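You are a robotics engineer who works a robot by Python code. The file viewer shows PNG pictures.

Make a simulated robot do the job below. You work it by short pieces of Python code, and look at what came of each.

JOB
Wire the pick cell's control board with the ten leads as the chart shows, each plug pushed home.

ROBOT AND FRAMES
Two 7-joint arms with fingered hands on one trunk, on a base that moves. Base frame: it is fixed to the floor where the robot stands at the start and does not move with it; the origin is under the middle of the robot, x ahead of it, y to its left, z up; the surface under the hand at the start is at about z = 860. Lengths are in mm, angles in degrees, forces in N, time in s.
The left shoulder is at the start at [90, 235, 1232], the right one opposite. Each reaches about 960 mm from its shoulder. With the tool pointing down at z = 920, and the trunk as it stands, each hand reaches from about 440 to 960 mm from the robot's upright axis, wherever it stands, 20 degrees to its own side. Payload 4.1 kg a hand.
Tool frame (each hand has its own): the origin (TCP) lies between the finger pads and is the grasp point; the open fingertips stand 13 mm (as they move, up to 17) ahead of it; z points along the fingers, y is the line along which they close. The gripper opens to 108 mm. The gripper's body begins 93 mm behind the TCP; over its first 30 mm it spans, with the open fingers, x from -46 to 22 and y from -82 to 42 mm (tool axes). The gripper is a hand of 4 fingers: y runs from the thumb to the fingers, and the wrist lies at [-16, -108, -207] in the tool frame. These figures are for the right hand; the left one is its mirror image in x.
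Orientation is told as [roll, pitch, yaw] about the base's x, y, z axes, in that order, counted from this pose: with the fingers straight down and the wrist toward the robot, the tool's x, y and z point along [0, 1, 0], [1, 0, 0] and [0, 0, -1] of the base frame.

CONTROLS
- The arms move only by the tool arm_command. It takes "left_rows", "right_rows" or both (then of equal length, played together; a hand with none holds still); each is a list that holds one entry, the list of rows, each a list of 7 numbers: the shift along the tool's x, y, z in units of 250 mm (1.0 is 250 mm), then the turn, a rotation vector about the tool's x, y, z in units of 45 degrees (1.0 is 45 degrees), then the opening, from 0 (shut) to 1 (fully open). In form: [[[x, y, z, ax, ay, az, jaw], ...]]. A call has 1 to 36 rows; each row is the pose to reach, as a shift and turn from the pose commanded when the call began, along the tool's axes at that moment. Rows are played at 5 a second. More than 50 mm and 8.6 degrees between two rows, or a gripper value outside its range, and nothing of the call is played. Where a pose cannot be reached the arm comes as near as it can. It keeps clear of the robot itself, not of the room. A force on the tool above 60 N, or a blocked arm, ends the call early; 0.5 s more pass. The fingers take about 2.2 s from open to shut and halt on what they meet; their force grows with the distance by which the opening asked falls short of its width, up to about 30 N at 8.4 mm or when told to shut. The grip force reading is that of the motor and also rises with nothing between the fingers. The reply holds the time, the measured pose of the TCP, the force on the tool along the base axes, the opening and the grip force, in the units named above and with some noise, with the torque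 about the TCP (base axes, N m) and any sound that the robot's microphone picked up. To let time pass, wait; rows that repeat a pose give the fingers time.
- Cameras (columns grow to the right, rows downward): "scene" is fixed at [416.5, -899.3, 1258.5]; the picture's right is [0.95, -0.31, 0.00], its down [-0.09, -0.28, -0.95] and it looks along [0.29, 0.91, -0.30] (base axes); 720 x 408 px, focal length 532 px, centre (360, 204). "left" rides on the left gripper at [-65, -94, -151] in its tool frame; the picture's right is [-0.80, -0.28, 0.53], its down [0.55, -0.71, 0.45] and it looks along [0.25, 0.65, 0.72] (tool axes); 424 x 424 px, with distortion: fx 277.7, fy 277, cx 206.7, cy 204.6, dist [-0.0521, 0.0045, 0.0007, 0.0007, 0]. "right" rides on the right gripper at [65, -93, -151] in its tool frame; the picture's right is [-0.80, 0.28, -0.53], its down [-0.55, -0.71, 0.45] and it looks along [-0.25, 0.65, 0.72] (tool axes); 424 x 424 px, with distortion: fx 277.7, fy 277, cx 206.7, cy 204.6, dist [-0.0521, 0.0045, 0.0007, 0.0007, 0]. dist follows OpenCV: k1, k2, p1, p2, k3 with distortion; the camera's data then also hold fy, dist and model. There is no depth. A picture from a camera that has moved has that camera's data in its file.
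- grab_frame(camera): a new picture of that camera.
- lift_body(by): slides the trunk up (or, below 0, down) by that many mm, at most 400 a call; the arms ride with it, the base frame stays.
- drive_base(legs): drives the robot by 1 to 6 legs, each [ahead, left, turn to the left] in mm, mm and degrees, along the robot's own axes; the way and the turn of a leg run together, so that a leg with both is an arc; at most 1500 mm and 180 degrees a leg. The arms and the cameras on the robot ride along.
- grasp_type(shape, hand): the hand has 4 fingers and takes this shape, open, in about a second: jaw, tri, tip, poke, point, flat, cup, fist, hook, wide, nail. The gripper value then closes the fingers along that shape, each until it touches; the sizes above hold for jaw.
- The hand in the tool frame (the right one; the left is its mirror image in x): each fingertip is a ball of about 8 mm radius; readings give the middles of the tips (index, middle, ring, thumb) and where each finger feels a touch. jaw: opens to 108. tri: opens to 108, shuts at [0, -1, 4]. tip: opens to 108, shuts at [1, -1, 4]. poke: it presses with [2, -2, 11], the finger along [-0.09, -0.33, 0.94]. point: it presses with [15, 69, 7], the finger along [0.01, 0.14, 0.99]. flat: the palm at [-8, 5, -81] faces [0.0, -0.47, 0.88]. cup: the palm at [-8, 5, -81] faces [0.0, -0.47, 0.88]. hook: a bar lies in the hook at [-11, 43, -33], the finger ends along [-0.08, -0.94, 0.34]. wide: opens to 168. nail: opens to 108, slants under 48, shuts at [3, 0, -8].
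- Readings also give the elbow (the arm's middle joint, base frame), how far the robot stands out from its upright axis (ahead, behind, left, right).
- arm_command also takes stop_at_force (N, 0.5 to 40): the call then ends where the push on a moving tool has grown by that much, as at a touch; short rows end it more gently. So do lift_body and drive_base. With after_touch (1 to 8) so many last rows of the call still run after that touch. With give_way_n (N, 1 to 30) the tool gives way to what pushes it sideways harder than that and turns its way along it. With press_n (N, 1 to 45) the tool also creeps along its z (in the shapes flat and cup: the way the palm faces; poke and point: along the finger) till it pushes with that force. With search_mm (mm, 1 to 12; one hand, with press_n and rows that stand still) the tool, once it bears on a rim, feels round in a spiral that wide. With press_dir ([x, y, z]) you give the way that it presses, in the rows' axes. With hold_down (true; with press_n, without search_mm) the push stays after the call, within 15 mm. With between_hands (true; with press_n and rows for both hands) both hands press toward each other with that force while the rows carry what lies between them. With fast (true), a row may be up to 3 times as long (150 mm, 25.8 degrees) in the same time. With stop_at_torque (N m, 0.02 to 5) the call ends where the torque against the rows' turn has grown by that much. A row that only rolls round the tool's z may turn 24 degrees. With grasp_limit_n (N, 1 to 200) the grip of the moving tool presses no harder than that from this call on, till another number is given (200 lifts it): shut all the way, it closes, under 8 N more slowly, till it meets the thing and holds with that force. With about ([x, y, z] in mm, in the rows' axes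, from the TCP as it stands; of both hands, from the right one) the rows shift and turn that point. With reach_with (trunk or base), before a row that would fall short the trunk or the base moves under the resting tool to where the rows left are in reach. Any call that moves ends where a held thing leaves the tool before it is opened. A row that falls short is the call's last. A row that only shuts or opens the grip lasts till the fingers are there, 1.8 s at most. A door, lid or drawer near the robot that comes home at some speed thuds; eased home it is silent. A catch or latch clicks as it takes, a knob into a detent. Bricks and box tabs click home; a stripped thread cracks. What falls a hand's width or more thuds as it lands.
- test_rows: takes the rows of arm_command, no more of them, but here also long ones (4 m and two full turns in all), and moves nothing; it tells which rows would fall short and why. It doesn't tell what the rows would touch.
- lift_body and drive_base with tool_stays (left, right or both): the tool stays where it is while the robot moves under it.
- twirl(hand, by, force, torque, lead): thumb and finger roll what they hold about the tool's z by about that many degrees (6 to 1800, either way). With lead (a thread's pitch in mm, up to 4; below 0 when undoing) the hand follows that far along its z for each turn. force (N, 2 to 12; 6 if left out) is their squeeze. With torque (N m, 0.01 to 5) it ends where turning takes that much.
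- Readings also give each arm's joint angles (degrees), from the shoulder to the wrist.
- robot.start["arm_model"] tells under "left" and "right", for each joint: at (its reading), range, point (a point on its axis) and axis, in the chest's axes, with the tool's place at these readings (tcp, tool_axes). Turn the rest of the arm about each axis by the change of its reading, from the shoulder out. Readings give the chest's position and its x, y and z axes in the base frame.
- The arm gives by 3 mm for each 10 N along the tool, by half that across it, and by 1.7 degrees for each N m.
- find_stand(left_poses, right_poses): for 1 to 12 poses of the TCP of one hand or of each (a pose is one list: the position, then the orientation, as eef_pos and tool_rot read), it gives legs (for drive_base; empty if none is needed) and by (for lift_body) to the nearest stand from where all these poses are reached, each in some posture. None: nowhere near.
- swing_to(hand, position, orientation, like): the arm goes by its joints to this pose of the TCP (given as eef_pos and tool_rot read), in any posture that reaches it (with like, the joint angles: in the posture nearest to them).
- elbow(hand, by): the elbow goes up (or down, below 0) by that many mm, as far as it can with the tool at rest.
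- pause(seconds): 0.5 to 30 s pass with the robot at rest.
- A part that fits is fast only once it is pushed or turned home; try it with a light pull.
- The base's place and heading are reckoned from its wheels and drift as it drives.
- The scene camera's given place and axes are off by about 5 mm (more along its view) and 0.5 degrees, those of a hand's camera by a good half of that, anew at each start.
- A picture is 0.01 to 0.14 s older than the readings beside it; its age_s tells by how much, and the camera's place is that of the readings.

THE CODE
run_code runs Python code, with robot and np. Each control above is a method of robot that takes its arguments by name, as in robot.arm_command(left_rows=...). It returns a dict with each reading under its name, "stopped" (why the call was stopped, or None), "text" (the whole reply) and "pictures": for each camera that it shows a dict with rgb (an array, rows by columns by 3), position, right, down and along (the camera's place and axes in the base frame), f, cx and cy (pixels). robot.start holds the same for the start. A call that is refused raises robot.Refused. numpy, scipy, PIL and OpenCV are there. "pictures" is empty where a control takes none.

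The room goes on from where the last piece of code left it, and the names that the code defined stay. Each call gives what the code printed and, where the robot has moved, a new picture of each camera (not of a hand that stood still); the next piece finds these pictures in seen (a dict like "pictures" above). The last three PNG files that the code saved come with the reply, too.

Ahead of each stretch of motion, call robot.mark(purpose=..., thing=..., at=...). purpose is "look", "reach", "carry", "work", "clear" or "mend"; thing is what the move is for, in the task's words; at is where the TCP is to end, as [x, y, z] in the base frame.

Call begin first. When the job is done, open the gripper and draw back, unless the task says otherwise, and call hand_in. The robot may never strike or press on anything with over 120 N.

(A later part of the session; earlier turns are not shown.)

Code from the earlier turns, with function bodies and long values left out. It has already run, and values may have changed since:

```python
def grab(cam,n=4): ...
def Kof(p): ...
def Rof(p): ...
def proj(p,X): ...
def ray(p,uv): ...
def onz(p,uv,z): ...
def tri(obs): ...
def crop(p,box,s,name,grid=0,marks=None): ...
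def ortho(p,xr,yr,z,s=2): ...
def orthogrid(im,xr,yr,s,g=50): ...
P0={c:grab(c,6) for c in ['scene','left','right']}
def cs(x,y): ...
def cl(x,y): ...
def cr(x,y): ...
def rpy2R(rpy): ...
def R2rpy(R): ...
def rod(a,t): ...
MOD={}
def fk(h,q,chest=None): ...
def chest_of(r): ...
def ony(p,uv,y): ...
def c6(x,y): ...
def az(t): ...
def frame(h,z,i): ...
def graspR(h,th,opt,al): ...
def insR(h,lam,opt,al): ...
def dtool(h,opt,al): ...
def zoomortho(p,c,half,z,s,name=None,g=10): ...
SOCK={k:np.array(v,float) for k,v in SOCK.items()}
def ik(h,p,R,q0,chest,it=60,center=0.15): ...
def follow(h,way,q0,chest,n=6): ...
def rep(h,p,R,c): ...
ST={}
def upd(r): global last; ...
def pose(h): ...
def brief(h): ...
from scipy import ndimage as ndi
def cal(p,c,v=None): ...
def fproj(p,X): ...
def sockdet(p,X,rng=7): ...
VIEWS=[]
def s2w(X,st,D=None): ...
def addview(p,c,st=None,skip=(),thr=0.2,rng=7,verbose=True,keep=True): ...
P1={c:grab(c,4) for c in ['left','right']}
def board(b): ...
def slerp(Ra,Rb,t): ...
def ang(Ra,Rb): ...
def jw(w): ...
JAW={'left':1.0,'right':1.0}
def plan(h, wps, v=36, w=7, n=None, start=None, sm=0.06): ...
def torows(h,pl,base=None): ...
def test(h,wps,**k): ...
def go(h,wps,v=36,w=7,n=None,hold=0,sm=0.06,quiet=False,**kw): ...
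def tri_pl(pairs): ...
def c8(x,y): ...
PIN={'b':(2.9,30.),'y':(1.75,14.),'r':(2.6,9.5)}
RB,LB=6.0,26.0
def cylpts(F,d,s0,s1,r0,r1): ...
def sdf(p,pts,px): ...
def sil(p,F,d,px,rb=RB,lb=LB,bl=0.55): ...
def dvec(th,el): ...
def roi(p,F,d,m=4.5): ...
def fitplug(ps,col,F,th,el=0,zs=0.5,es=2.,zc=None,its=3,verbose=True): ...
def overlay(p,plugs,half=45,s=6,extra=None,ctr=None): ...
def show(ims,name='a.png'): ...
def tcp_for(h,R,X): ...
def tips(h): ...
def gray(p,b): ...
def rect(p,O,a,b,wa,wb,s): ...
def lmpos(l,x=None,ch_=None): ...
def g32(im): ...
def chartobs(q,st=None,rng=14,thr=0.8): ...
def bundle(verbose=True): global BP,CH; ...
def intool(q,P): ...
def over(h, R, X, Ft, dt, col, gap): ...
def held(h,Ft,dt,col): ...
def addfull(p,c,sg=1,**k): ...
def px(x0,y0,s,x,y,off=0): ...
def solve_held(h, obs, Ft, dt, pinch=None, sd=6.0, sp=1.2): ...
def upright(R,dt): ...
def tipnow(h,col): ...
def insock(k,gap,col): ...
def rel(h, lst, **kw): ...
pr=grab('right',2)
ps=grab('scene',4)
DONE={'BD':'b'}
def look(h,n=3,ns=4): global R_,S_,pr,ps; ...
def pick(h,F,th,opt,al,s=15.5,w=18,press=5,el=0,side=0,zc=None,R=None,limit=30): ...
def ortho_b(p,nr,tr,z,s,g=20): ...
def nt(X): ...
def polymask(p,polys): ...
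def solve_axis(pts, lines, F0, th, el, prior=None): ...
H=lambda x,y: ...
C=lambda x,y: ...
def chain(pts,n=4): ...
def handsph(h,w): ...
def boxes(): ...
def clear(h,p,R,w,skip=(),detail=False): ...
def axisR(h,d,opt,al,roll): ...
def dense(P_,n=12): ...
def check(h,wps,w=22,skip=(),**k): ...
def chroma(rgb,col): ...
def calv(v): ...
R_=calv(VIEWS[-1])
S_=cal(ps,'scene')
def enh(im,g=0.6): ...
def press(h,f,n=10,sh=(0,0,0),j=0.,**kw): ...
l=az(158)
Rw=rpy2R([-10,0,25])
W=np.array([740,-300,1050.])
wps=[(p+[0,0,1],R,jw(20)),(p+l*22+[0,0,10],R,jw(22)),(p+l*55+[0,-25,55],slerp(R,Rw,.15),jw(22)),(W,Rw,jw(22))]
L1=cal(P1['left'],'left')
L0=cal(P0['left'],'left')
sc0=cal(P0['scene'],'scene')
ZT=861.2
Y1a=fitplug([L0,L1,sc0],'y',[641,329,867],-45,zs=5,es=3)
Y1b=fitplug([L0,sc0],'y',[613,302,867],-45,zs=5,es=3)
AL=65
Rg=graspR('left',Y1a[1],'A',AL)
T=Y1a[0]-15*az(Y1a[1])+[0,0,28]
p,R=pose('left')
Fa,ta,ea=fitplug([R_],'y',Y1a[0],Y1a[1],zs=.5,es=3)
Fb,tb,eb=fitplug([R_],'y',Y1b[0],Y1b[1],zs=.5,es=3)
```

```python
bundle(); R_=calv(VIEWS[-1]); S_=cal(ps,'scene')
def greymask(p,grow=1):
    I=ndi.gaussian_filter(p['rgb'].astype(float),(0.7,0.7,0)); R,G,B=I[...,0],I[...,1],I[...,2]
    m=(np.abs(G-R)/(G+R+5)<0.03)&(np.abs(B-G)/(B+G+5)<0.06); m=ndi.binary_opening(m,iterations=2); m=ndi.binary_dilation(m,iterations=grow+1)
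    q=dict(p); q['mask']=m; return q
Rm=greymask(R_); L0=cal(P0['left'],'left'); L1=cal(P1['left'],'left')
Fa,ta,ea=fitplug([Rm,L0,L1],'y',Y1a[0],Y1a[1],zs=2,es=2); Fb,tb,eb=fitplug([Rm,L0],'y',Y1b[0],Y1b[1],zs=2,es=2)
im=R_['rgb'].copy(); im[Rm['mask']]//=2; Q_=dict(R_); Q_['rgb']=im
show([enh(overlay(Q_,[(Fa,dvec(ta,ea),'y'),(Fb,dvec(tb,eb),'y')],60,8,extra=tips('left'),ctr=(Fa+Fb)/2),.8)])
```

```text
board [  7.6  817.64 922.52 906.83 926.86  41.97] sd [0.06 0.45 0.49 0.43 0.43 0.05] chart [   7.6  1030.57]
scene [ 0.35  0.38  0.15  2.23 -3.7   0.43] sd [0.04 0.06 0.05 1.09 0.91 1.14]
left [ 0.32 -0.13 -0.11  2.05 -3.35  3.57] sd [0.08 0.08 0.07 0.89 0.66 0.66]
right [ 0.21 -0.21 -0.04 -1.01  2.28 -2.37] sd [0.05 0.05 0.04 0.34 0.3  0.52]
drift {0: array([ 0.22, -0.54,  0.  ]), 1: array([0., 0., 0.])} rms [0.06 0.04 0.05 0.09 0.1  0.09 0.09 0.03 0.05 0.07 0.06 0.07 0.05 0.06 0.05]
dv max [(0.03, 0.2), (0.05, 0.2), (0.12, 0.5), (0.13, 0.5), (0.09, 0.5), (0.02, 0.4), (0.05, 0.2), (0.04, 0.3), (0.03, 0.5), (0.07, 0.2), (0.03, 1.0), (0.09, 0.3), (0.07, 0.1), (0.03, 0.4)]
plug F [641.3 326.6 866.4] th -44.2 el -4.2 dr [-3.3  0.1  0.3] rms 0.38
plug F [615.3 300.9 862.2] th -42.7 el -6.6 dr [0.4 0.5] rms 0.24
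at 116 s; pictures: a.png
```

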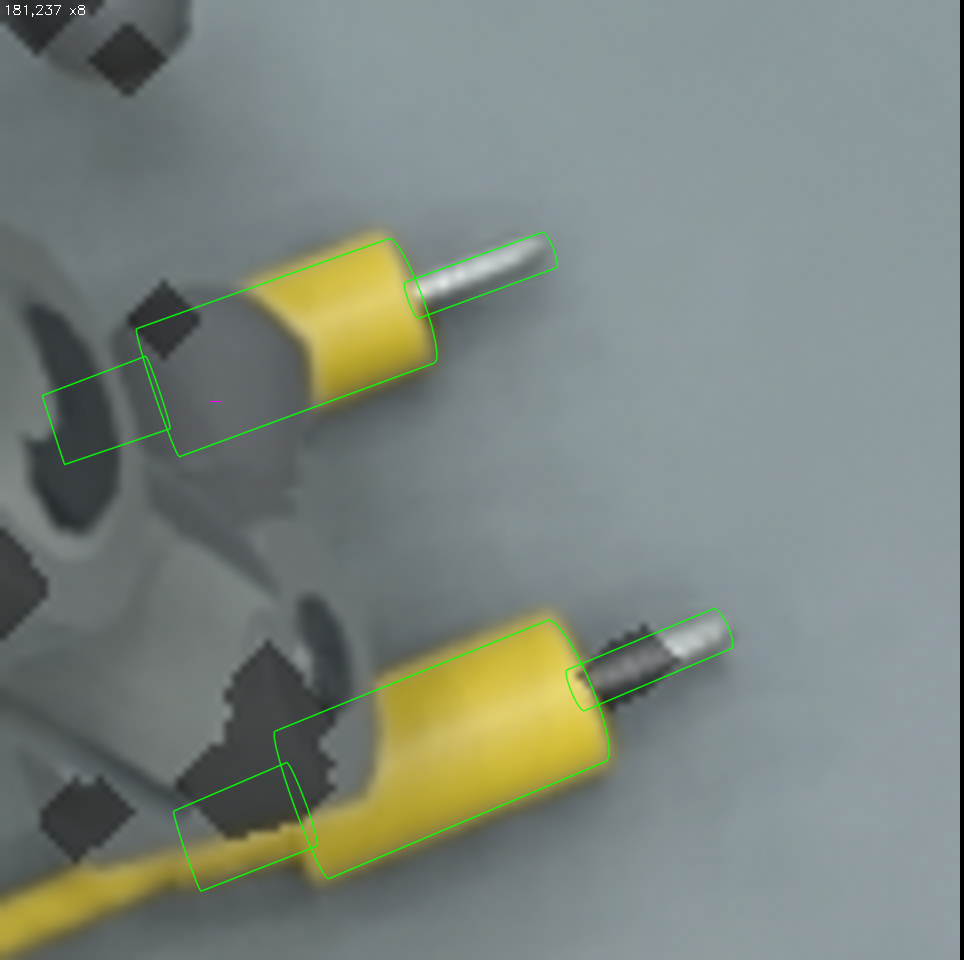

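```python
def flat(z=None,sz=.4,se=1.5):
    z=ZT+RB if z is None else z
    return lambda F,d: np.array([((F-12*d)[2]-z)/sz,np.degrees(np.arcsin(d[2]))/se])
H=lambda x,y:px(181,237,8,x,y)
Fa,ta,ea=solve_axis([(R_,0,H(415,298),.4),(R_,14,H(548,247),.5)],[(R_,H(285,343),.5)],Fa,ta,0,flat())
Fb,tb,eb=solve_axis([(R_,0,H(584,686),.4),(R_,14,H(727,626),.5)],[(R_,H(415,753),.5)],Fb,tb,0,flat())
print(fitplug([L0],'y',Fb,tb,zs=.2,es=1)[0], fitplug([L0],'y',Fa,ta,zs=.2,es=1)[0])
show([enh(overlay(R_,[(Fa,dvec(ta,ea),'y'),(Fb,dvec(tb,eb),'y')],60,7,extra=tips('left'),ctr=(Fa+Fb)/2),.8),enh(overlay(S_,[(Fa,dvec(ta,ea),'y'),(Fb,dvec(tb,eb),'y')],25,16))])
```

```text
F [641.2 326.4 867.1] th,el [-45.9  -0.4] sd [0.3 0.2 0.5 1.4 1.5] res [-0.9 -0.1  1.  -0.2 -0.3 -0.1 -0.2]
F [614.3 300.1 867. ] th,el [-44.8  -0.8] sd [0.3 0.2 0.5 1.  1.5] res [-1.5  0.3  1.7 -0.7 -0.2 -0.2 -0.5]
plug F [613.8 299.5 867.3] th -44.4 el 0.2 dr [0.5] rms 0.09
plug F [640.4 325.8 867.2] th -45.6 el 0.1 dr [0.4] rms 0.11
[613.8 299.5 867.3] [640.4 325.8 867.2]
at 116 s; pictures: a.png
```

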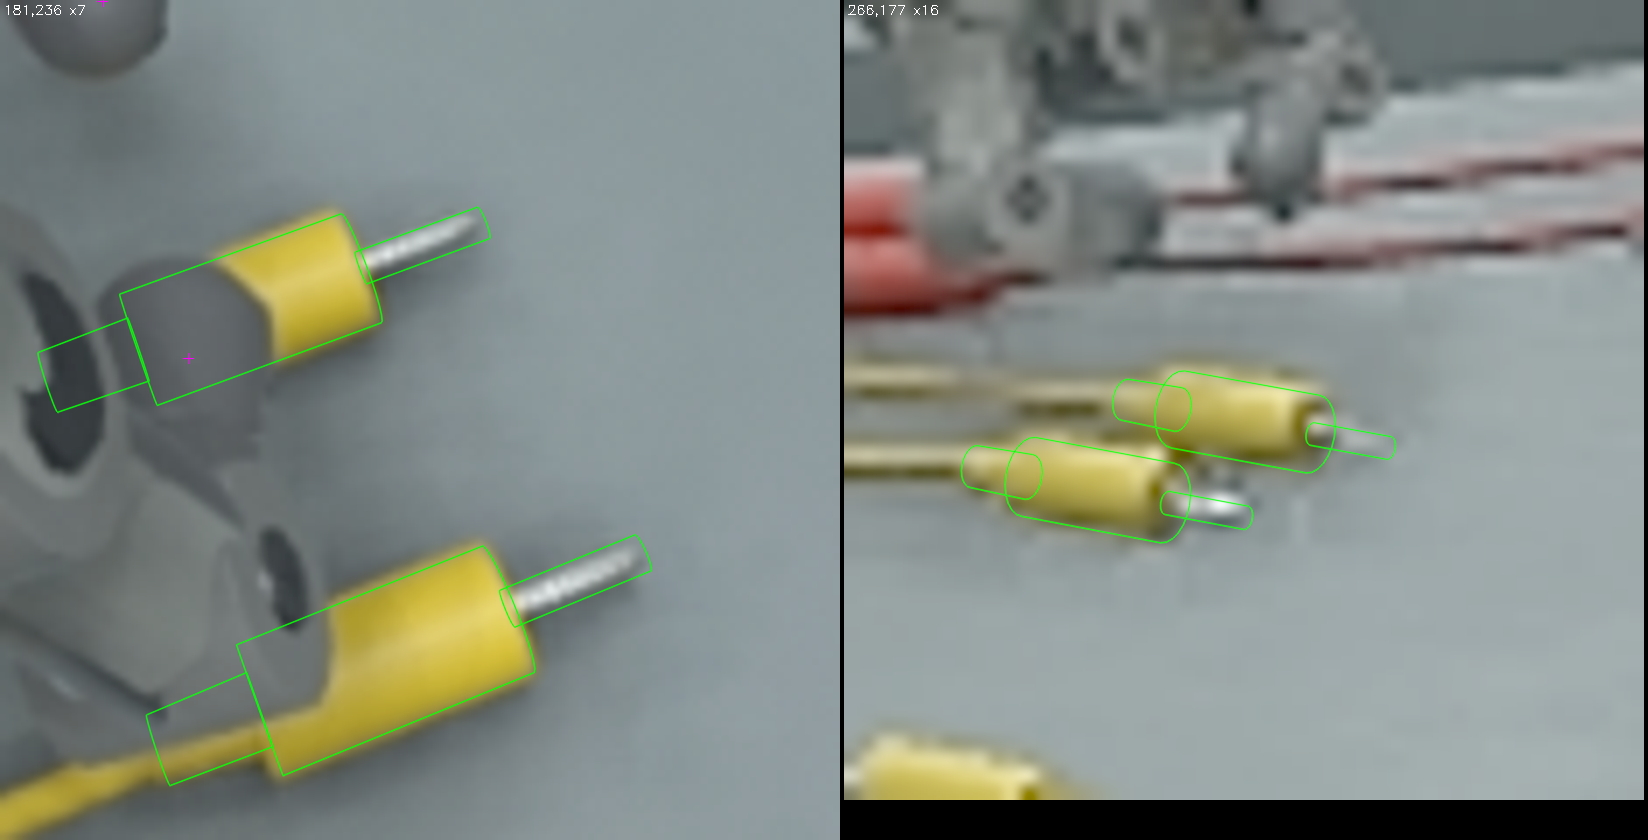

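```python
RB=6.3; ZT=860.9; PIN['y']=(1.75,14.7)
PN={'left':np.array([-1.3,-0.1,-8.2]),'right':np.array([1.3,-0.1,-8.2])}
Fb=np.array([614.2,300,867.2]); tb=-44.7
Rg=graspR('left',tb,'A',AL); G=Fb-15*az(tb); G[2]=ZT+10; T=G-Rg@PN['left']; print(T)
robot.mark(purpose='reach',thing='yellow lead at the left, first plug',at=list(T))
r=go('left',[(T+[0,0,18],Rg,jw(21)),(T+[0,0,5],Rg,jw(21))],v=10,w=3,quiet=True)
r=go('left',[(T+[0,0,-3],Rg,jw(21))],v=1.5,stop_at_force=3); print(tips('left').ravel())
look('left',2,3)
show([enh(overlay(R_,[(Fb,az(tb),'y')],52,8,extra=tips('left')),.8),enh(overlay(S_,[(Fb,az(tb),'y')],25,16,extra=tips('left')))])
```

```text
[605.2 309.  862.9]
t 120.0 left pos [605.3, 308.7, 865.3] rot [-25.1, 0.1, 45.5] F [-0.2, -0.6, 0.2] T [0.01, -0.05, 0.02] open 21.7 grip 0.0 q [8.5, 65.2, -54.6, 134.0, -4.4, -76.6, 129.3] tips [-1.7, 17.2, -6.9] [0.1, -19.1, -8.9] stopped stopped in row 6 (left hand): the force on the tool changed by as much as was asked; the commanded pose now lies on the row's line, as far along as the tool got
   >> left joints allow a turn about the tool's z of: [360.0, -60.0]
   >> stopped in row 6 (left hand): the force on the tool changed by as much as was asked; the commanded pose now lies on the row's line, as far along as the tool got
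   err [ 0.1 -0.3  5.4] ang 0.2
[616.4 321.9 872.2 589.2 297.8 873.4]
at 120 s; pictures: scene, left, a.png
```

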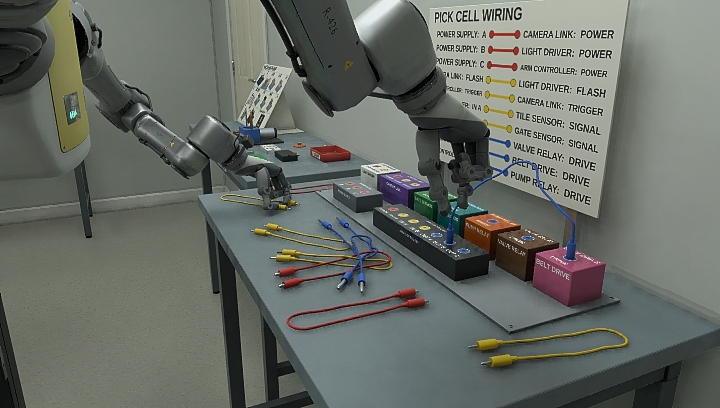

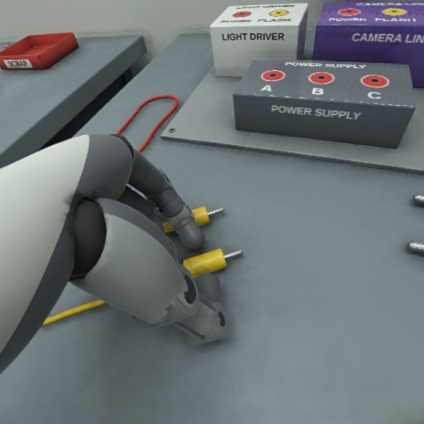

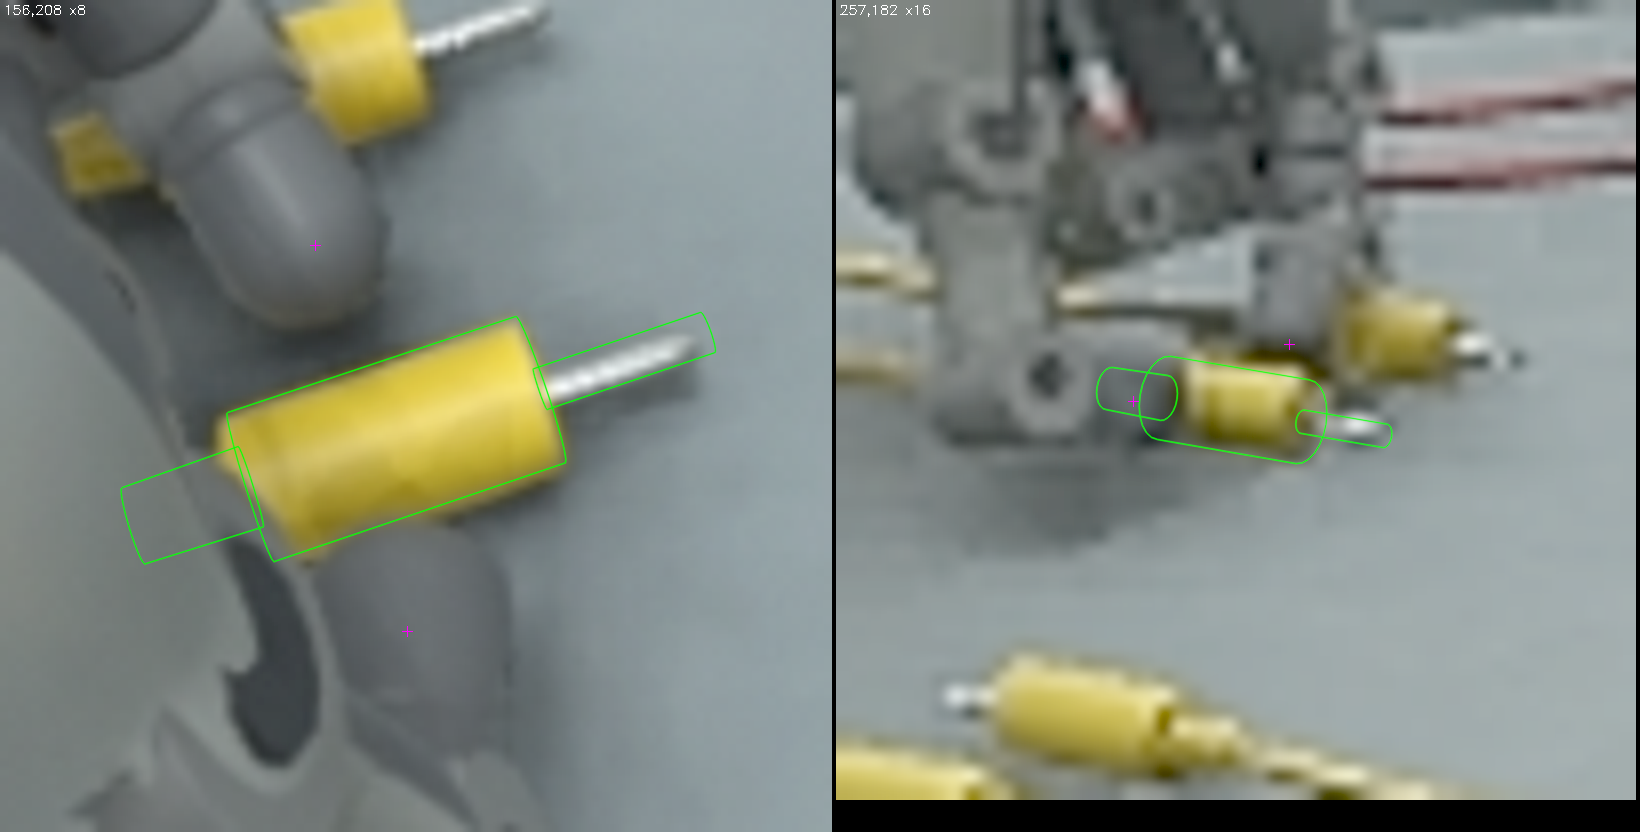

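```python
r=press('left',3,n=6,j=0.,grasp_limit_n=5); JAW['left']=0; print(tips('left').ravel())
look('left',2,3)
show([enh(overlay(R_,[(Fb,az(tb),'y')],52,8,extra=tips('left')),.8),enh(overlay(S_,[(Fb,az(tb),'y')],25,16,extra=tips('left')))])
```

```text
t 122.6 left pos [606.1, 308.3, 862.8] rot [-25.1, 0.1, 45.5] F [0.4, -0.8, 2.7] T [0.05, 0.02, -0.01] open 6.1 grip 4.4 q [8.3, 65.1, -54.7, 133.8, -4.6, -76.4, 129.3] tips [-2.7, 9.4, -8.9] [-1.0, -12.3, -9.4] stopped None
   >> left_touch: [[-1.2, 4.1, -4.5], -, -, [0.6, -6.9, -3.7]]
   >> left joints allow a turn about the tool's z of: [360.0, -60.0]
moved [ 0.8 -0.4 -2.5]
[611.8 315.9 872.  595.3 301.7 871.8]
at 123 s; pictures: scene, left, a.png
```

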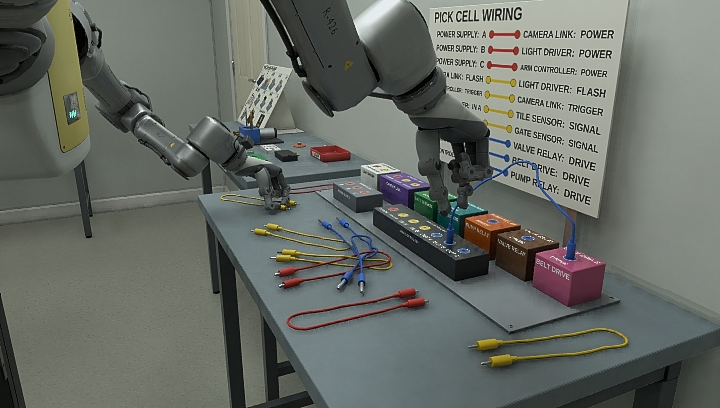

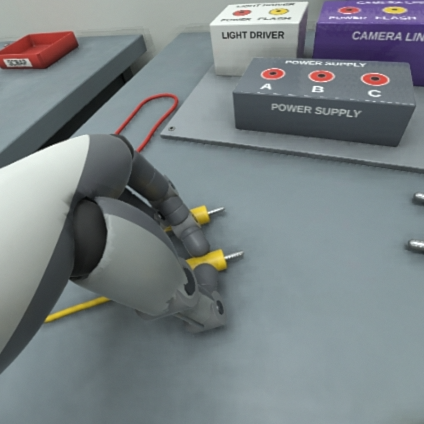

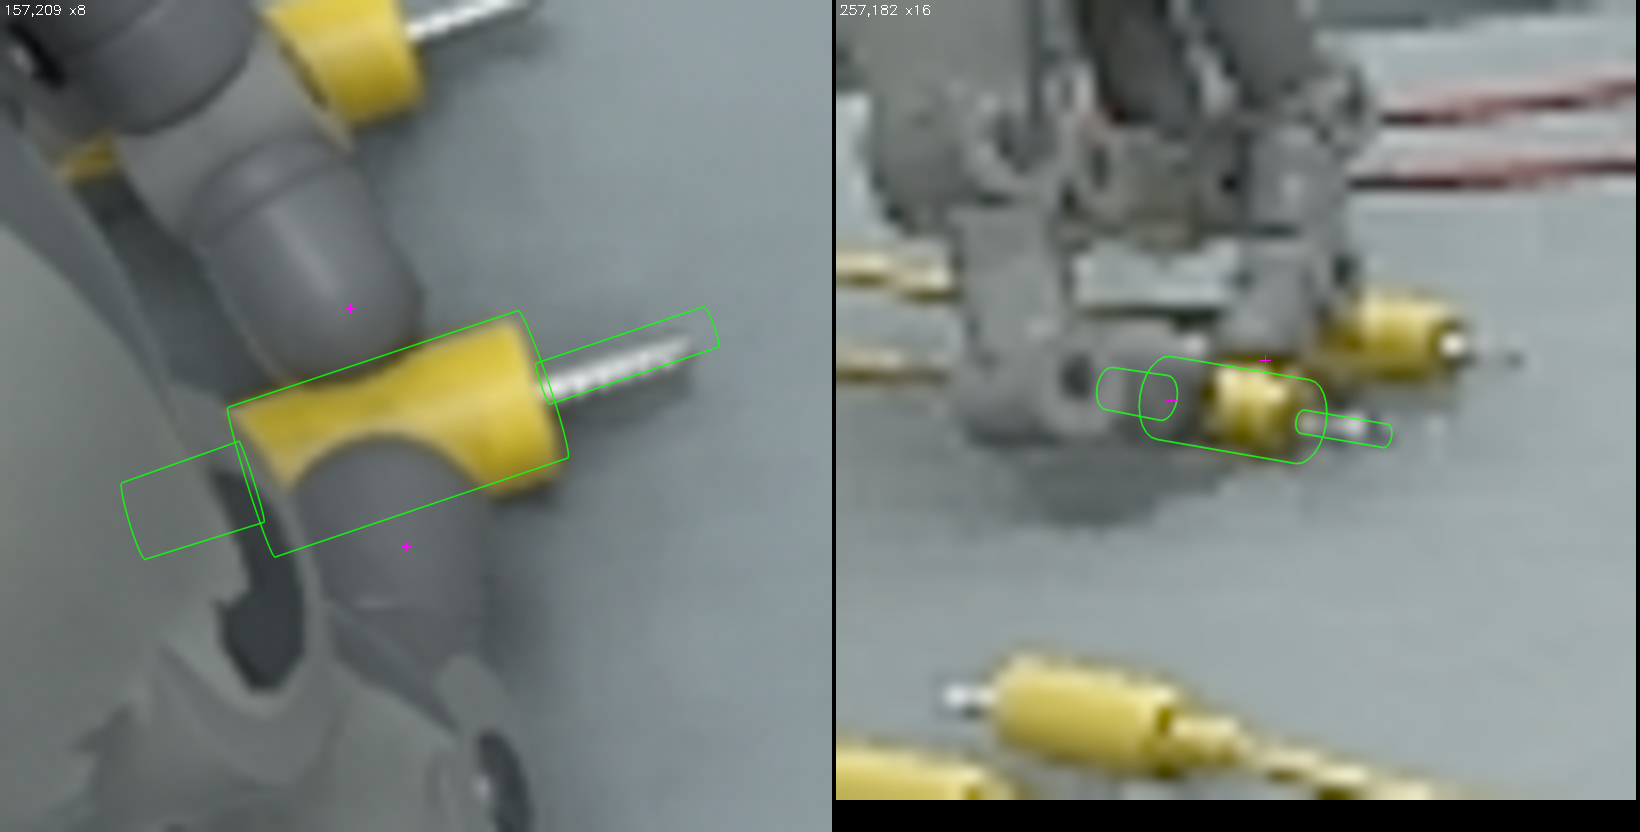

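```python
robot.mark(purpose='carry',thing='yellow lead, first plug, to LIGHT DRIVER: FLASH',at=list(SOCK['LF']+[0,0,30]))
p,R=pose('left'); Ft=R.T@(Fb-p); dt=R.T@az(tb)
r=rel('left',[([0,0,0],0)],grasp_limit_n=15); brief('left')
r=rel('left',[([0,0,8],0),([0,0,16],0),([0,0,24],0),([0,0,34],0)]); brief('left')
look('left',2,3)
show([enh(overlay(R_,held('left',Ft,dt,'y'),52,8,extra=tips('left')),.8),enh(overlay(S_,held('left',Ft,dt,'y'),25,16,extra=tips('left')))])
```

```text
t 123.3 left pos [606.0, 308.2, 862.9] rot [-25.1, 0.1, 45.5] F [-0.5, -0.8, 3.3] T [-0.01, 0.01, -0.02] open 4.7 grip 15.2 q [8.3, 65.1, -54.7, 133.8, -4.6, -76.4, 129.3] tips [-3.2, 9.1, -7.2] [-1.0, -12.3, -9.4] stopped None
   >> left_touch: [[0.0, 4.5, -2.4], -, -, [0.9, -6.2, -2.2]]
   >> left joints allow a turn about the tool's z of: [360.0, -60.0]
t 124.6 left pos [606.1, 308.5, 896.4] rot [-25.1, 0.2, 45.5] F [-1.0, 0.5, -0.7] T [0.0, 0.02, 0.01] open 4.6 grip 6.1 q [9.5, 67.0, -52.4, 138.4, -0.8, -79.8, 128.2] tips [-3.2, 9.1, -7.2] [-1.0, -12.3, -9.4] stopped None
   >> left_touch: [[-0.4, 5.6, -4.1], -, -, [2.1, -6.7, -2.1]]
   >> left joints allow a turn about the tool's z of: [360.0, -60.0]
at 125 s; pictures: scene, left, a.png
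```

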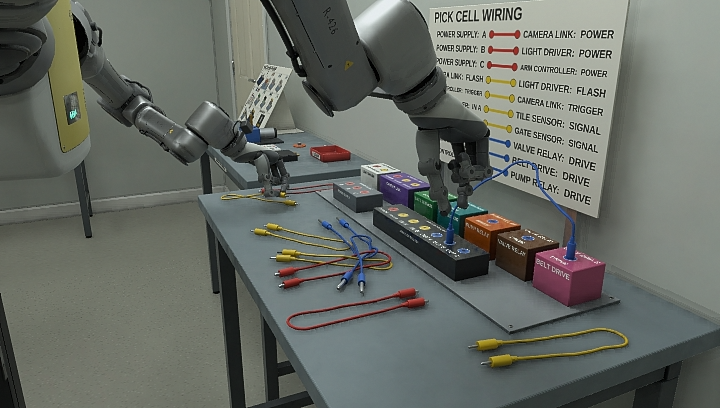

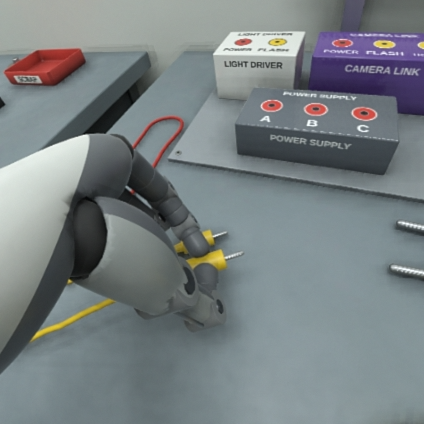

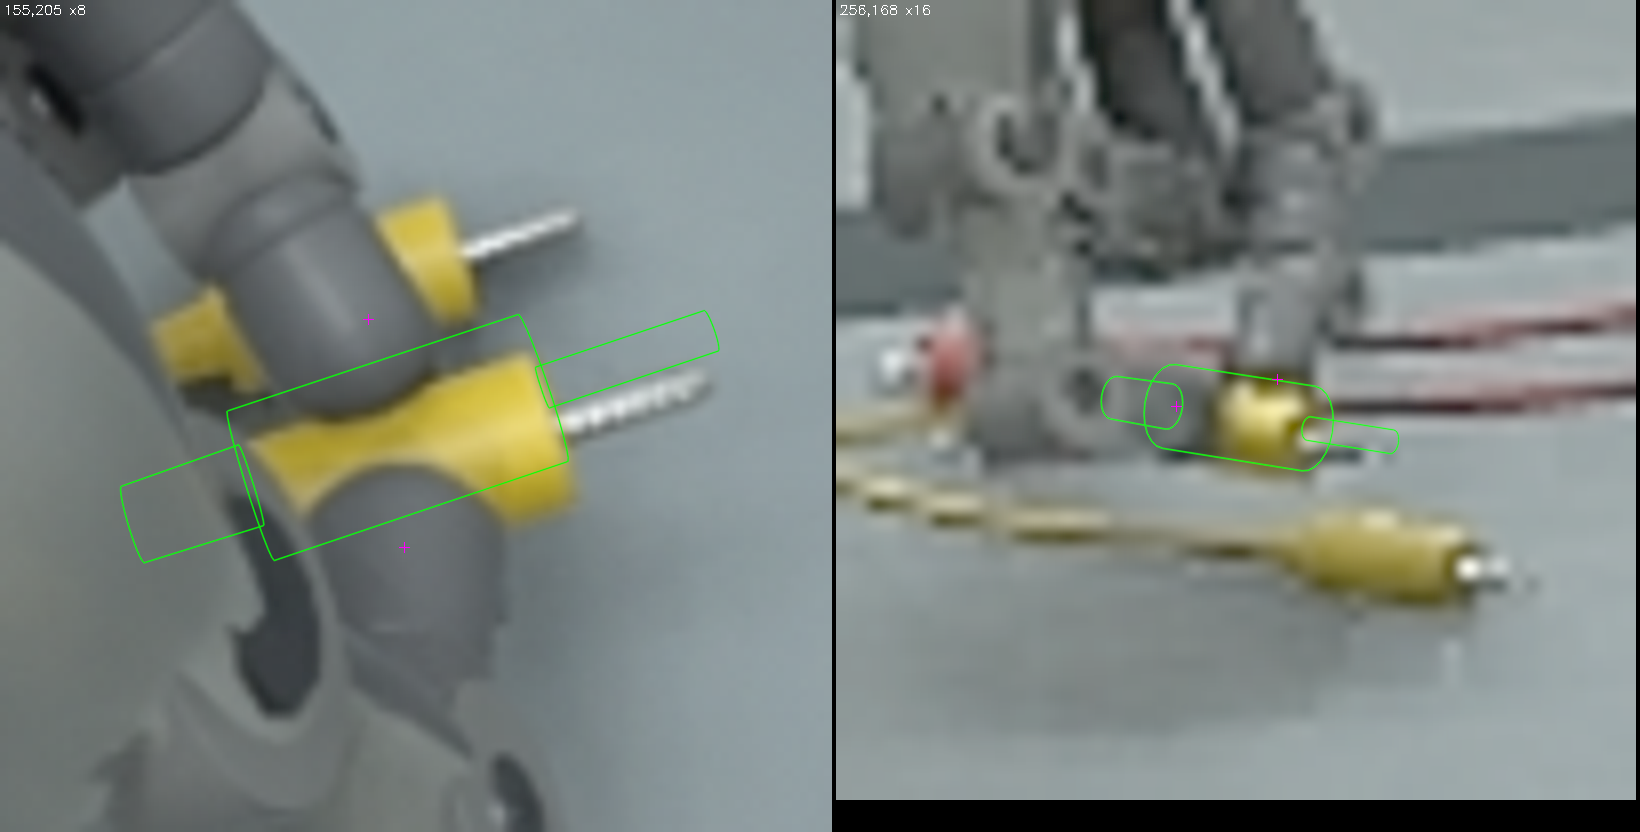

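```python
import itertools
def best_ik(h,p,R,chest,tries=10,seed=0):
    m=MOD[h]; rng=np.random.default_rng(seed); best=None
    starts=[[70,50,-60,100,60,-80,70],[90,30,-110,80,90,-100,110],[30,50,-30,100,0,-60,0],[30,50,-30,90,110,-80,-130],[60,40,-60,90,-60,50,0],[60,40,-60,90,0,50,90]]
    out=[]
    for q0 in starts[:tries]:
        q,e,er,pts=ik(h,p,R,q0,chest,it=45)
        if e+3*er<3:
            mg=np.minimum(q-m['rg'][:,0],m['rg'][:,1]-q).min()
            if pts[3][2]>1010: out.append((mg,q,pts[3]))
    return sorted(out,key=lambda x:-x[0])
ch=chest_of(ST)
PL2={'Y1':((614,315),-45),'R1':((590,450),184),'Y2':((550,168),137),'B1':((697,157),97),'Y3':((570,17),155),'R2':((557,-70),190),'B2':((660,-112),-115),'R3':((727,-207),3),'Y4':((770,-377),178)}
for n,(c,th) in PL2.items():
    for h in ['left','right']:
        R=graspR(h,th,'B',35); T=np.r_[c,871.]
        s=''
        for off in [(0,0,0),(0,-200,0),(0,200,0),(0,0,100)]:
            o=best_ik(h,T,R,(ch[0]+off,ch[1]))
            if o: s+=' %s m%.0f %s'%(off,o[0][0],o[0][1].round().astype(int).tolist() if off==(0,0,0) else '')
        print(n,h,'clear',clear(h,T+[0,0,1],R,18,skip=['table'],detail=True)[:2],s)
```

```text
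Y1 left clear (92.0, 'board')  (0, 0, 0) m55 [16, 72, -50, 89, -33, 58, -1] (0, -200, 0) m30  (0, 200, 0) m42  (0, 0, 100) m60 
Y1 right clear (93.5, 'board')  (0, 200, 0) m10 
R1 left clear (-5.4, 'psu')  (0, 0, 0) m13 [78, 48, -126, 59, -79, 102, -87] (0, -200, 0) m15  (0, 200, 0) m12  (0, 0, 100) m17 
R1 right clear (53.9, 'board') 
Y2 left clear (122.7, 'board')  (0, 0, 0) m18 [95, 13, -125, 106, 103, -97, 132] (0, -200, 0) m16  (0, 200, 0) m6  (0, 0, 100) m14 
Y2 right clear (21.3, 'ctrl')  (0, 0, 0) m8 [73, -5, -103, 27, -37, 107, -25] (0, 200, 0) m16 
B1 left clear (18.9, 'board')  (0, 0, 0) m12 [87, 19, -123, 103, 57, -103, 102] (0, -200, 0) m9  (0, 200, 0) m10  (0, 0, 100) m20 
B1 right clear (-22.4, 'ctrl')  (0, 0, 0) m20 [71, 3, -106, 22, -13, 90, -13] (0, 200, 0) m25 
Y3 left clear (101.9, 'board')  (0, 0, 0) m6 [91, -3, -116, 71, 120, -109, 128] (0, -200, 0) m16  (0, 0, 100) m2 
Y3 right clear (9.5, 'ctrl')  (0, 0, 0) m9 [82, 9, -101, 61, 140, -106, 157] (0, 200, 0) m14 
R2 left clear (52.2, 'board')  (0, -200, 0) m14 
R2 right clear (58.9, 'board')  (0, 0, 0) m11 [90, 8, -116, 78, 127, -104, 137] (0, 200, 0) m16  (0, 0, 100) m7 
B2 left clear (-22.4, 'ctrl')  (0, 0, 0) m10 [72, 2, -112, 18, -19, 105, -25] (0, -200, 0) m13 
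B2 right clear (60.3, 'ctrl')  (0, 0, 0) m16 [93, 5, -123, 68, -99, 99, -92] (0, 200, 0) m20  (0, 0, 100) m16 
R3 left clear (63.9, 'board')  (0, 0, 0) m34 [64, 11, -99, 86, -11, -51, 33] (0, -200, 0) m38  (0, 0, 100) m28 
R3 right clear (64.6, 'board')  (0, 0, 0) m44 [53, 68, -93, 100, -88, -12, 95] (0, -200, 0) m39  (0, 200, 0) m55  (0, 0, 100) m56 
Y4 left clear (15.3, 'board') 
Y4 right clear (-21.1, 'B')
at 125 s; pictures: none, as the robot has not moved
```

```python
robot.mark(purpose='mend',thing='yellow plug: set down to grip it deeper',at=list(T))
r=rel('left',[([0,0,-12],0),([0,0,-24],0),([0,0,-31],0),([0,0,-32.5],0),([0,0,-32.5],jw(22))]); brief('left')
p,R=pose('left')
Rb=graspR('left',-45,'B',35); Tb=np.array([603,311,871.])
r=go('left',[(p+[0,0,30],R,jw(24)),(p+[0,10,110],R,jw(40))],v=35)
r=upd(robot.grasp_type(shape='tip',hand='left')); JAW['left']=1.
look('left',2,3)
p,R=pose('left'); Rv=graspR('left',-45,'A',80)
for sgn in [1,-1]:
    Rm=rod(np.array([0,0,1.]),np.radians(90*sgn))@graspR('left',-45,'A',90)
    wps=[(p+[20,10,10],Rm,jw(50)),(Tb+[0,0,90],slerp(Rm,Rb,.9),jw(22)),(Tb+[0,0,30],Rb,jw(22)),(Tb,Rb,jw(22))]
    test('left',wps)
    q,e,w_,mg,pts=follow('left',[(a,b) for a,b,c in wps],ST['left_joint angles'],ch,n=10); print(q,e,w_,pts[3])
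```

```text
t 126.9 left pos [605.9, 308.7, 864.5] rot [-25.1, 0.2, 45.5] F [-0.3, -0.9, 0.3] T [0.01, 0.0, 0.02] open 22.0 grip 0.0 q [8.3, 65.1, -54.6, 133.9, -4.5, -76.5, 129.3] tips [-2.8, 19.0, -7.3] [-0.2, -19.9, -9.5] stopped None
   >> left joints allow a turn about the tool's z of: [360.0, -60.0]
t 129.1 left pos [605.2, 318.2, 975.3] rot [-24.7, 0.2, 45.3] F [0.9, -0.2, -0.2] T [-0.01, 0.0, -0.03] open 37.7 grip 0.1 q [1.5, 18.0, -6.6, 144.2, -1.8, -104.1, 66.0] tips [-0.2, 26.3, -6.5] [1.3, -28.2, -9.5] stopped None
   >> left joints allow a turn about the tool's z of: [0.0, -10.0]
   err [-0.7 -0.5  0.8] ang 0.4
31 rows: left hand would fall short: row 6, 7, 8, 9, 10, 11, 12, 13, 14, 15, 16, 17, 18, 19, 20, 21, 22, 23, 24, 25, 26, 27, 28, 29, 30, 31 (row 6: the arm would meet the robot's body; short by 1.0 mm and 4.0 degrees; another posture of the arm reaches the last pose; with reach_with the robot looks for a place from which the rows are in reach)
left fingertips at the last pose, as now bent (base frame): [[562.0, 267.0, 868.0], [580.0, 340.0, 906.0], [585.0, 341.0, 926.0], [650.0, 351.0, 874.0]]
[  83.6   13.7  145.    85.6  -80.9 -113.   116. ] 9.799443483885922 63.719749244626854 [ 594.2  248.2 1216.4]
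31 rows: left hand would fall short: row 31 (row 31: joint 6, 7 at its end (1 is at the shoulder); short by 1.0 mm and 82.0 degrees; another posture of the arm reaches the last pose; with reach_with the robot looks for a place from which the rows are in reach)
left fingertips at the last pose, as now bent (base frame): [[562.0, 267.0, 868.0], [580.0, 340.0, 906.0], [585.0, 341.0, 926.0], [650.0, 351.0, 874.0]]
[  -0.4   48.2    0.4  108.3  109.5  -81.9 -139.1] 2.831689495318339e-13 24.269573866928383 [ 223.5  524.1 1009.1]
at 133 s; pictures: scene, left
```

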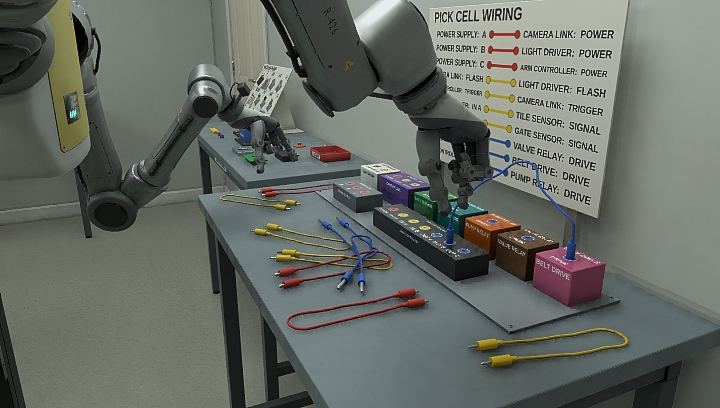

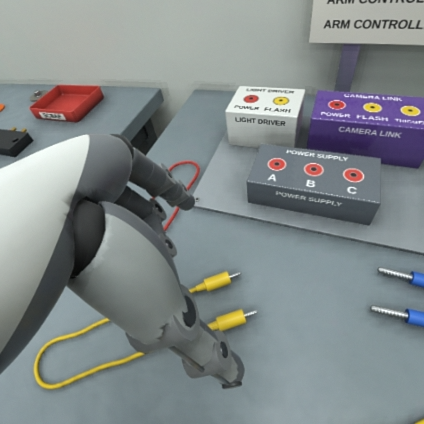

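```python
addfull(pr,'left',skip=DONE); L0=R_
Fa,ta,ea=fitplug([R_],'y',[641,326,867],-46,zs=.3,es=1); Fb,tb,eb=fitplug([R_],'y',[614,299,867],-45,zs=.3,es=1)
def armclear(pts):
    # elbow and forearm over the table top
    o=[]
    for t in np.linspace(0,1,6):
        X=pts[3]*(1-t)+pts[5]*t; r_=85*(1-t)+55*t; a=nt(X)
        if a[0]>470-r_: o.append(X[2]-r_-(862 if a[0]<760-r_ else 965))
    return min(o) if o else 999
def swingcheck(h,q1,q0=None):
    q0=np.array(ST[h+'_joint angles']) if q0 is None else q0; ch=chest_of(ST); pa=fk(h,q0,ch)[0]; pb=fk(h,q1,ch)[0]; c=[];dev=0;ac=[]
    for t in np.linspace(0,1,25):
        p,R,pts,_=fk(h,q0+(q1-q0)*t,ch); c.append(clear(h,p,R,JAW[h]*108,detail=True)); ac.append(armclear(pts))
        u=np.clip((p-pa)@(pb-pa)/((pb-pa)@(pb-pa)),0,1); dev=max(dev,np.linalg.norm(p-pa-u*(pb-pa)))
    print('swing: clear',min(c,key=lambda x:x[0]),'arm',round(min(ac)),'dev',round(dev),'max dq',np.abs(q1-q0).max().round())
def simrows(h,pl,q0=None):
    q=np.array(ST[h+'_joint angles']) if q0 is None else np.array(q0); ch=chest_of(ST); worst=0; ac=[]; mg=[]; m=MOD[h]; big=0
    for p,R,j in pl:
        q2,e,er,pts=ik(h,p,R,q,ch,it=12,center=0.0); big=max(big,np.abs(q2-q).max()); q=q2; worst=max(worst,e+3*er); ac.append(armclear(pts)); mg.append(np.minimum(q-m['rg'][:,0],m['rg'][:,1]-q).min())
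    print('sim: q',q.round().astype(int).tolist(),'worst %.0f minmarg %.0f arm %.0f maxstep %.0f'%(worst,min(mg),min(ac),big),'elbow',pts[3].round()); return q
AL=35; Rg=graspR('left',ta,'B',AL); G=Fa-15*az(ta); G[2]=ZT+8; T=tcp_for('left',Rg,G); Th=T+[0,0,85]
ch=chest_of(ST)
for mg,q,el in best_ik('left',Th,Rg,ch):
    print(round(mg),q.round(),el.round()); swingcheck('left',q)
    q1=simrows('left',plan('left',[(T,Rg,0)],start=(Th,Rg,0)),q)
    for lam in [150,175]:
        Ri=insR('left',lam,'B',AL)
        simrows('left',plan('left',[(T+[0,0,70],Rg,0),(SOCK['LF']+[-40,0,70],Ri,0),(SOCK['LF']+[0,0,18],Ri,0)],start=(T,Rg,0)),q1)
```

```text
left PA(0.4,-0.1|0.03) PB(0.4,0.0|0.03) PC(0.4,-0.2|0.03) LP(0.0,-0.1|0.02) LF(0.3,0.0|0.05) CP(0.2,-0.1|0.09) CF(0.4,-0.1|0.04) CT(0.4,-0.2|0.04)
chart pts 1
plug F [643.4 329.5 867.3] th -44.0 el 0.2 dr [0.1] rms 0.09
plug F [613.8 299.4 867.3] th -45.8 el 0.3 dr [0.2] rms 0.10
51 [ 18.  80. -47.  93. -29.  62.   4.] [ 282.  607. 1194.]
swing: clear (53.1, 'psu', [-1.0, -68.0, 5.0]) arm 79 dev 190 max dq 166.0
sim: q [17, 72, -50, 84, -31, 62, -3] worst 0 minmarg 52 arm 85 maxstep 3 elbow [ 291.  590. 1140.]
sim: q [63, 64, -73, 87, -144, 57, -51] worst 0 minmarg 20 arm 85 maxstep 5 elbow [ 471.  518. 1238.]
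sim: q [72, 55, -84, 82, -141, 77, -28] worst 0 minmarg 23 arm 85 maxstep 5 elbow [ 522.  465. 1255.]
51 [ 19.  81. -49.  93. -27.  61.   3.] [ 284.  608. 1201.]
swing: clear (51.5, 'psu', [-1.0, -68.0, 5.0]) arm 73 dev 191 max dq 165.0
sim: q [18, 73, -53, 84, -30, 61, -4] worst 0 minmarg 51 arm 85 maxstep 3 elbow [ 293.  591. 1146.]
sim: q [64, 64, -75, 87, -144, 56, -50] worst 0 minmarg 20 arm 85 maxstep 5 elbow [ 473.  517. 1242.]
sim: q [73, 55, -85, 82, -140, 77, -27] worst 0 minmarg 24 arm 85 maxstep 5 elbow [ 523.  463. 1259.]
48 [ 33.  87. -71.  96. -15.  56.  -8.] [ 304.  608. 1247.]
swing: clear (38.0, 'psu', [-1.0, -68.0, 5.0]) arm 59 dev 209 max dq 161.0
sim: q [30, 78, -73, 87, -16, 56, -14] worst 0 minmarg 48 arm 85 maxstep 3 elbow [ 319.  596. 1191.]
sim: q [74, 64, -90, 86, -142, 52, -42] worst 0 minmarg 22 arm 85 maxstep 5 elbow [ 489.  504. 1282.]
sim: q [82, 54, -100, 81, -133, 71, -21] worst 0 minmarg 31 arm 85 maxstep 6 elbow [ 537.  444. 1296.]
47 [ 41.  88. -82.  97. -10.  55. -12.] [ 314.  606. 1265.]
swing: clear (32.1, 'psu', [-1.0, -68.0, 5.0]) arm 53 dev 222 max dq 159.0
sim: q [36, 79, -83, 89, -9, 55, -19] worst 0 minmarg 47 arm 85 maxstep 3 elbow [ 332.  596. 1209.]
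sim: q [80, 63, -99, 86, -140, 49, -37] worst 0 minmarg 24 arm 85 maxstep 6 elbow [ 499.  492. 1304.]
sim: q [87, 52, -109, 80, -130, 67, -17] worst 0 minmarg 34 arm 85 maxstep 6 elbow [ 546.  428. 1318.]
30 [   4.   54.    6.  109.  116.  -85. -132.] [ 250.  550. 1047.]
swing: clear (-7.4, 'table', [-1.0, 66.0, 5.0]) arm 69 dev 91 max dq 198.0
sim: q [3, 49, 1, 101, 111, -85, -142] worst 0 minmarg 30 arm 75 maxstep 3 elbow [ 247.  526. 1016.]
sim: q [96, 57, -143, 97, 18, -42, -169] worst 59 minmarg 2 arm 81 maxstep 21 elbow [ 525.  448. 1362.]
sim: q [92, 51, -131, 98, 44, -64, -170] worst 21 minmarg 2 arm 81 maxstep 13 elbow [ 548.  420. 1338.]
at 133 s; pictures: none, as the robot has not moved
```

```python
def swing(h,p,R,q):
    r=upd(robot.swing_to(hand=h,position=[float(x) for x in p],orientation=[float(x) for x in R2rpy(R)],like=[float(x) for x in q])); brief(h); print(ST[h+'_elbow']); return r
robot.mark(purpose='reach',thing='yellow lead at the left, first plug',at=list(T))
r=swing('left',Th,Rg,[18,80,-47,93,-29,62,4])
r=go('left',[(T+[0,0,32],Rg,jw(20))],hold=1)
look('left')
Fa,ta,ea=fitplug([R_],'y',Fa,ta,zs=.3,es=1); Fb,tb,eb=fitplug([R_],'y',Fb,tb,zs=.3,es=1)
show([enh(overlay(R_,[(Fa,dvec(ta,ea),'y'),(Fb,dvec(tb,eb),'y')],60,7,extra=tips('left')),.8),enh(overlay(S_,[(Fa,dvec(ta,ea),'y'),(Fb,dvec(tb,eb),'y')],25,16,extra=tips('left')))])
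```

```text
t 137.2 left pos [629.5, 341.9, 954.9] rot [55.0, 0.0, -134.0] F [-0.4, -0.5, -0.2] T [-0.01, -0.01, 0.0] open 100.1 grip 0.0 q [17.2, 80.5, -46.1, 93.6, -28.7, 61.0, 3.6] tips [0.6, 61.1, 3.1] [7.1, -61.4, 2.1] stopped None
[279.9, 611.0, 1196.3]
t 140.5 left pos [630.3, 341.3, 902.5] rot [54.9, -0.1, -134.0] F [-0.3, 0.4, 0.1] T [0.04, 0.0, 0.01] open 23.0 grip 5.8 q [16.6, 75.4, -48.3, 88.4, -30.8, 61.2, 0.1] tips [-1.0, 14.9, 3.4] [0.7, -15.5, 2.9] stopped None
   >> left joints allow a turn about the tool's z of: [150.0, -250.0]
   err [ 0.4 -0.2  0.1] ang 0.1
plug F [641.9 325.9 867.6] th -44.7 el 1.0 dr [-0.2] rms 0.08
plug F [611.9 294.9 867.4] th -46.7 el 0.0 dr [-0.1] rms 0.08
at 140 s; pictures: scene, left, a.png
```

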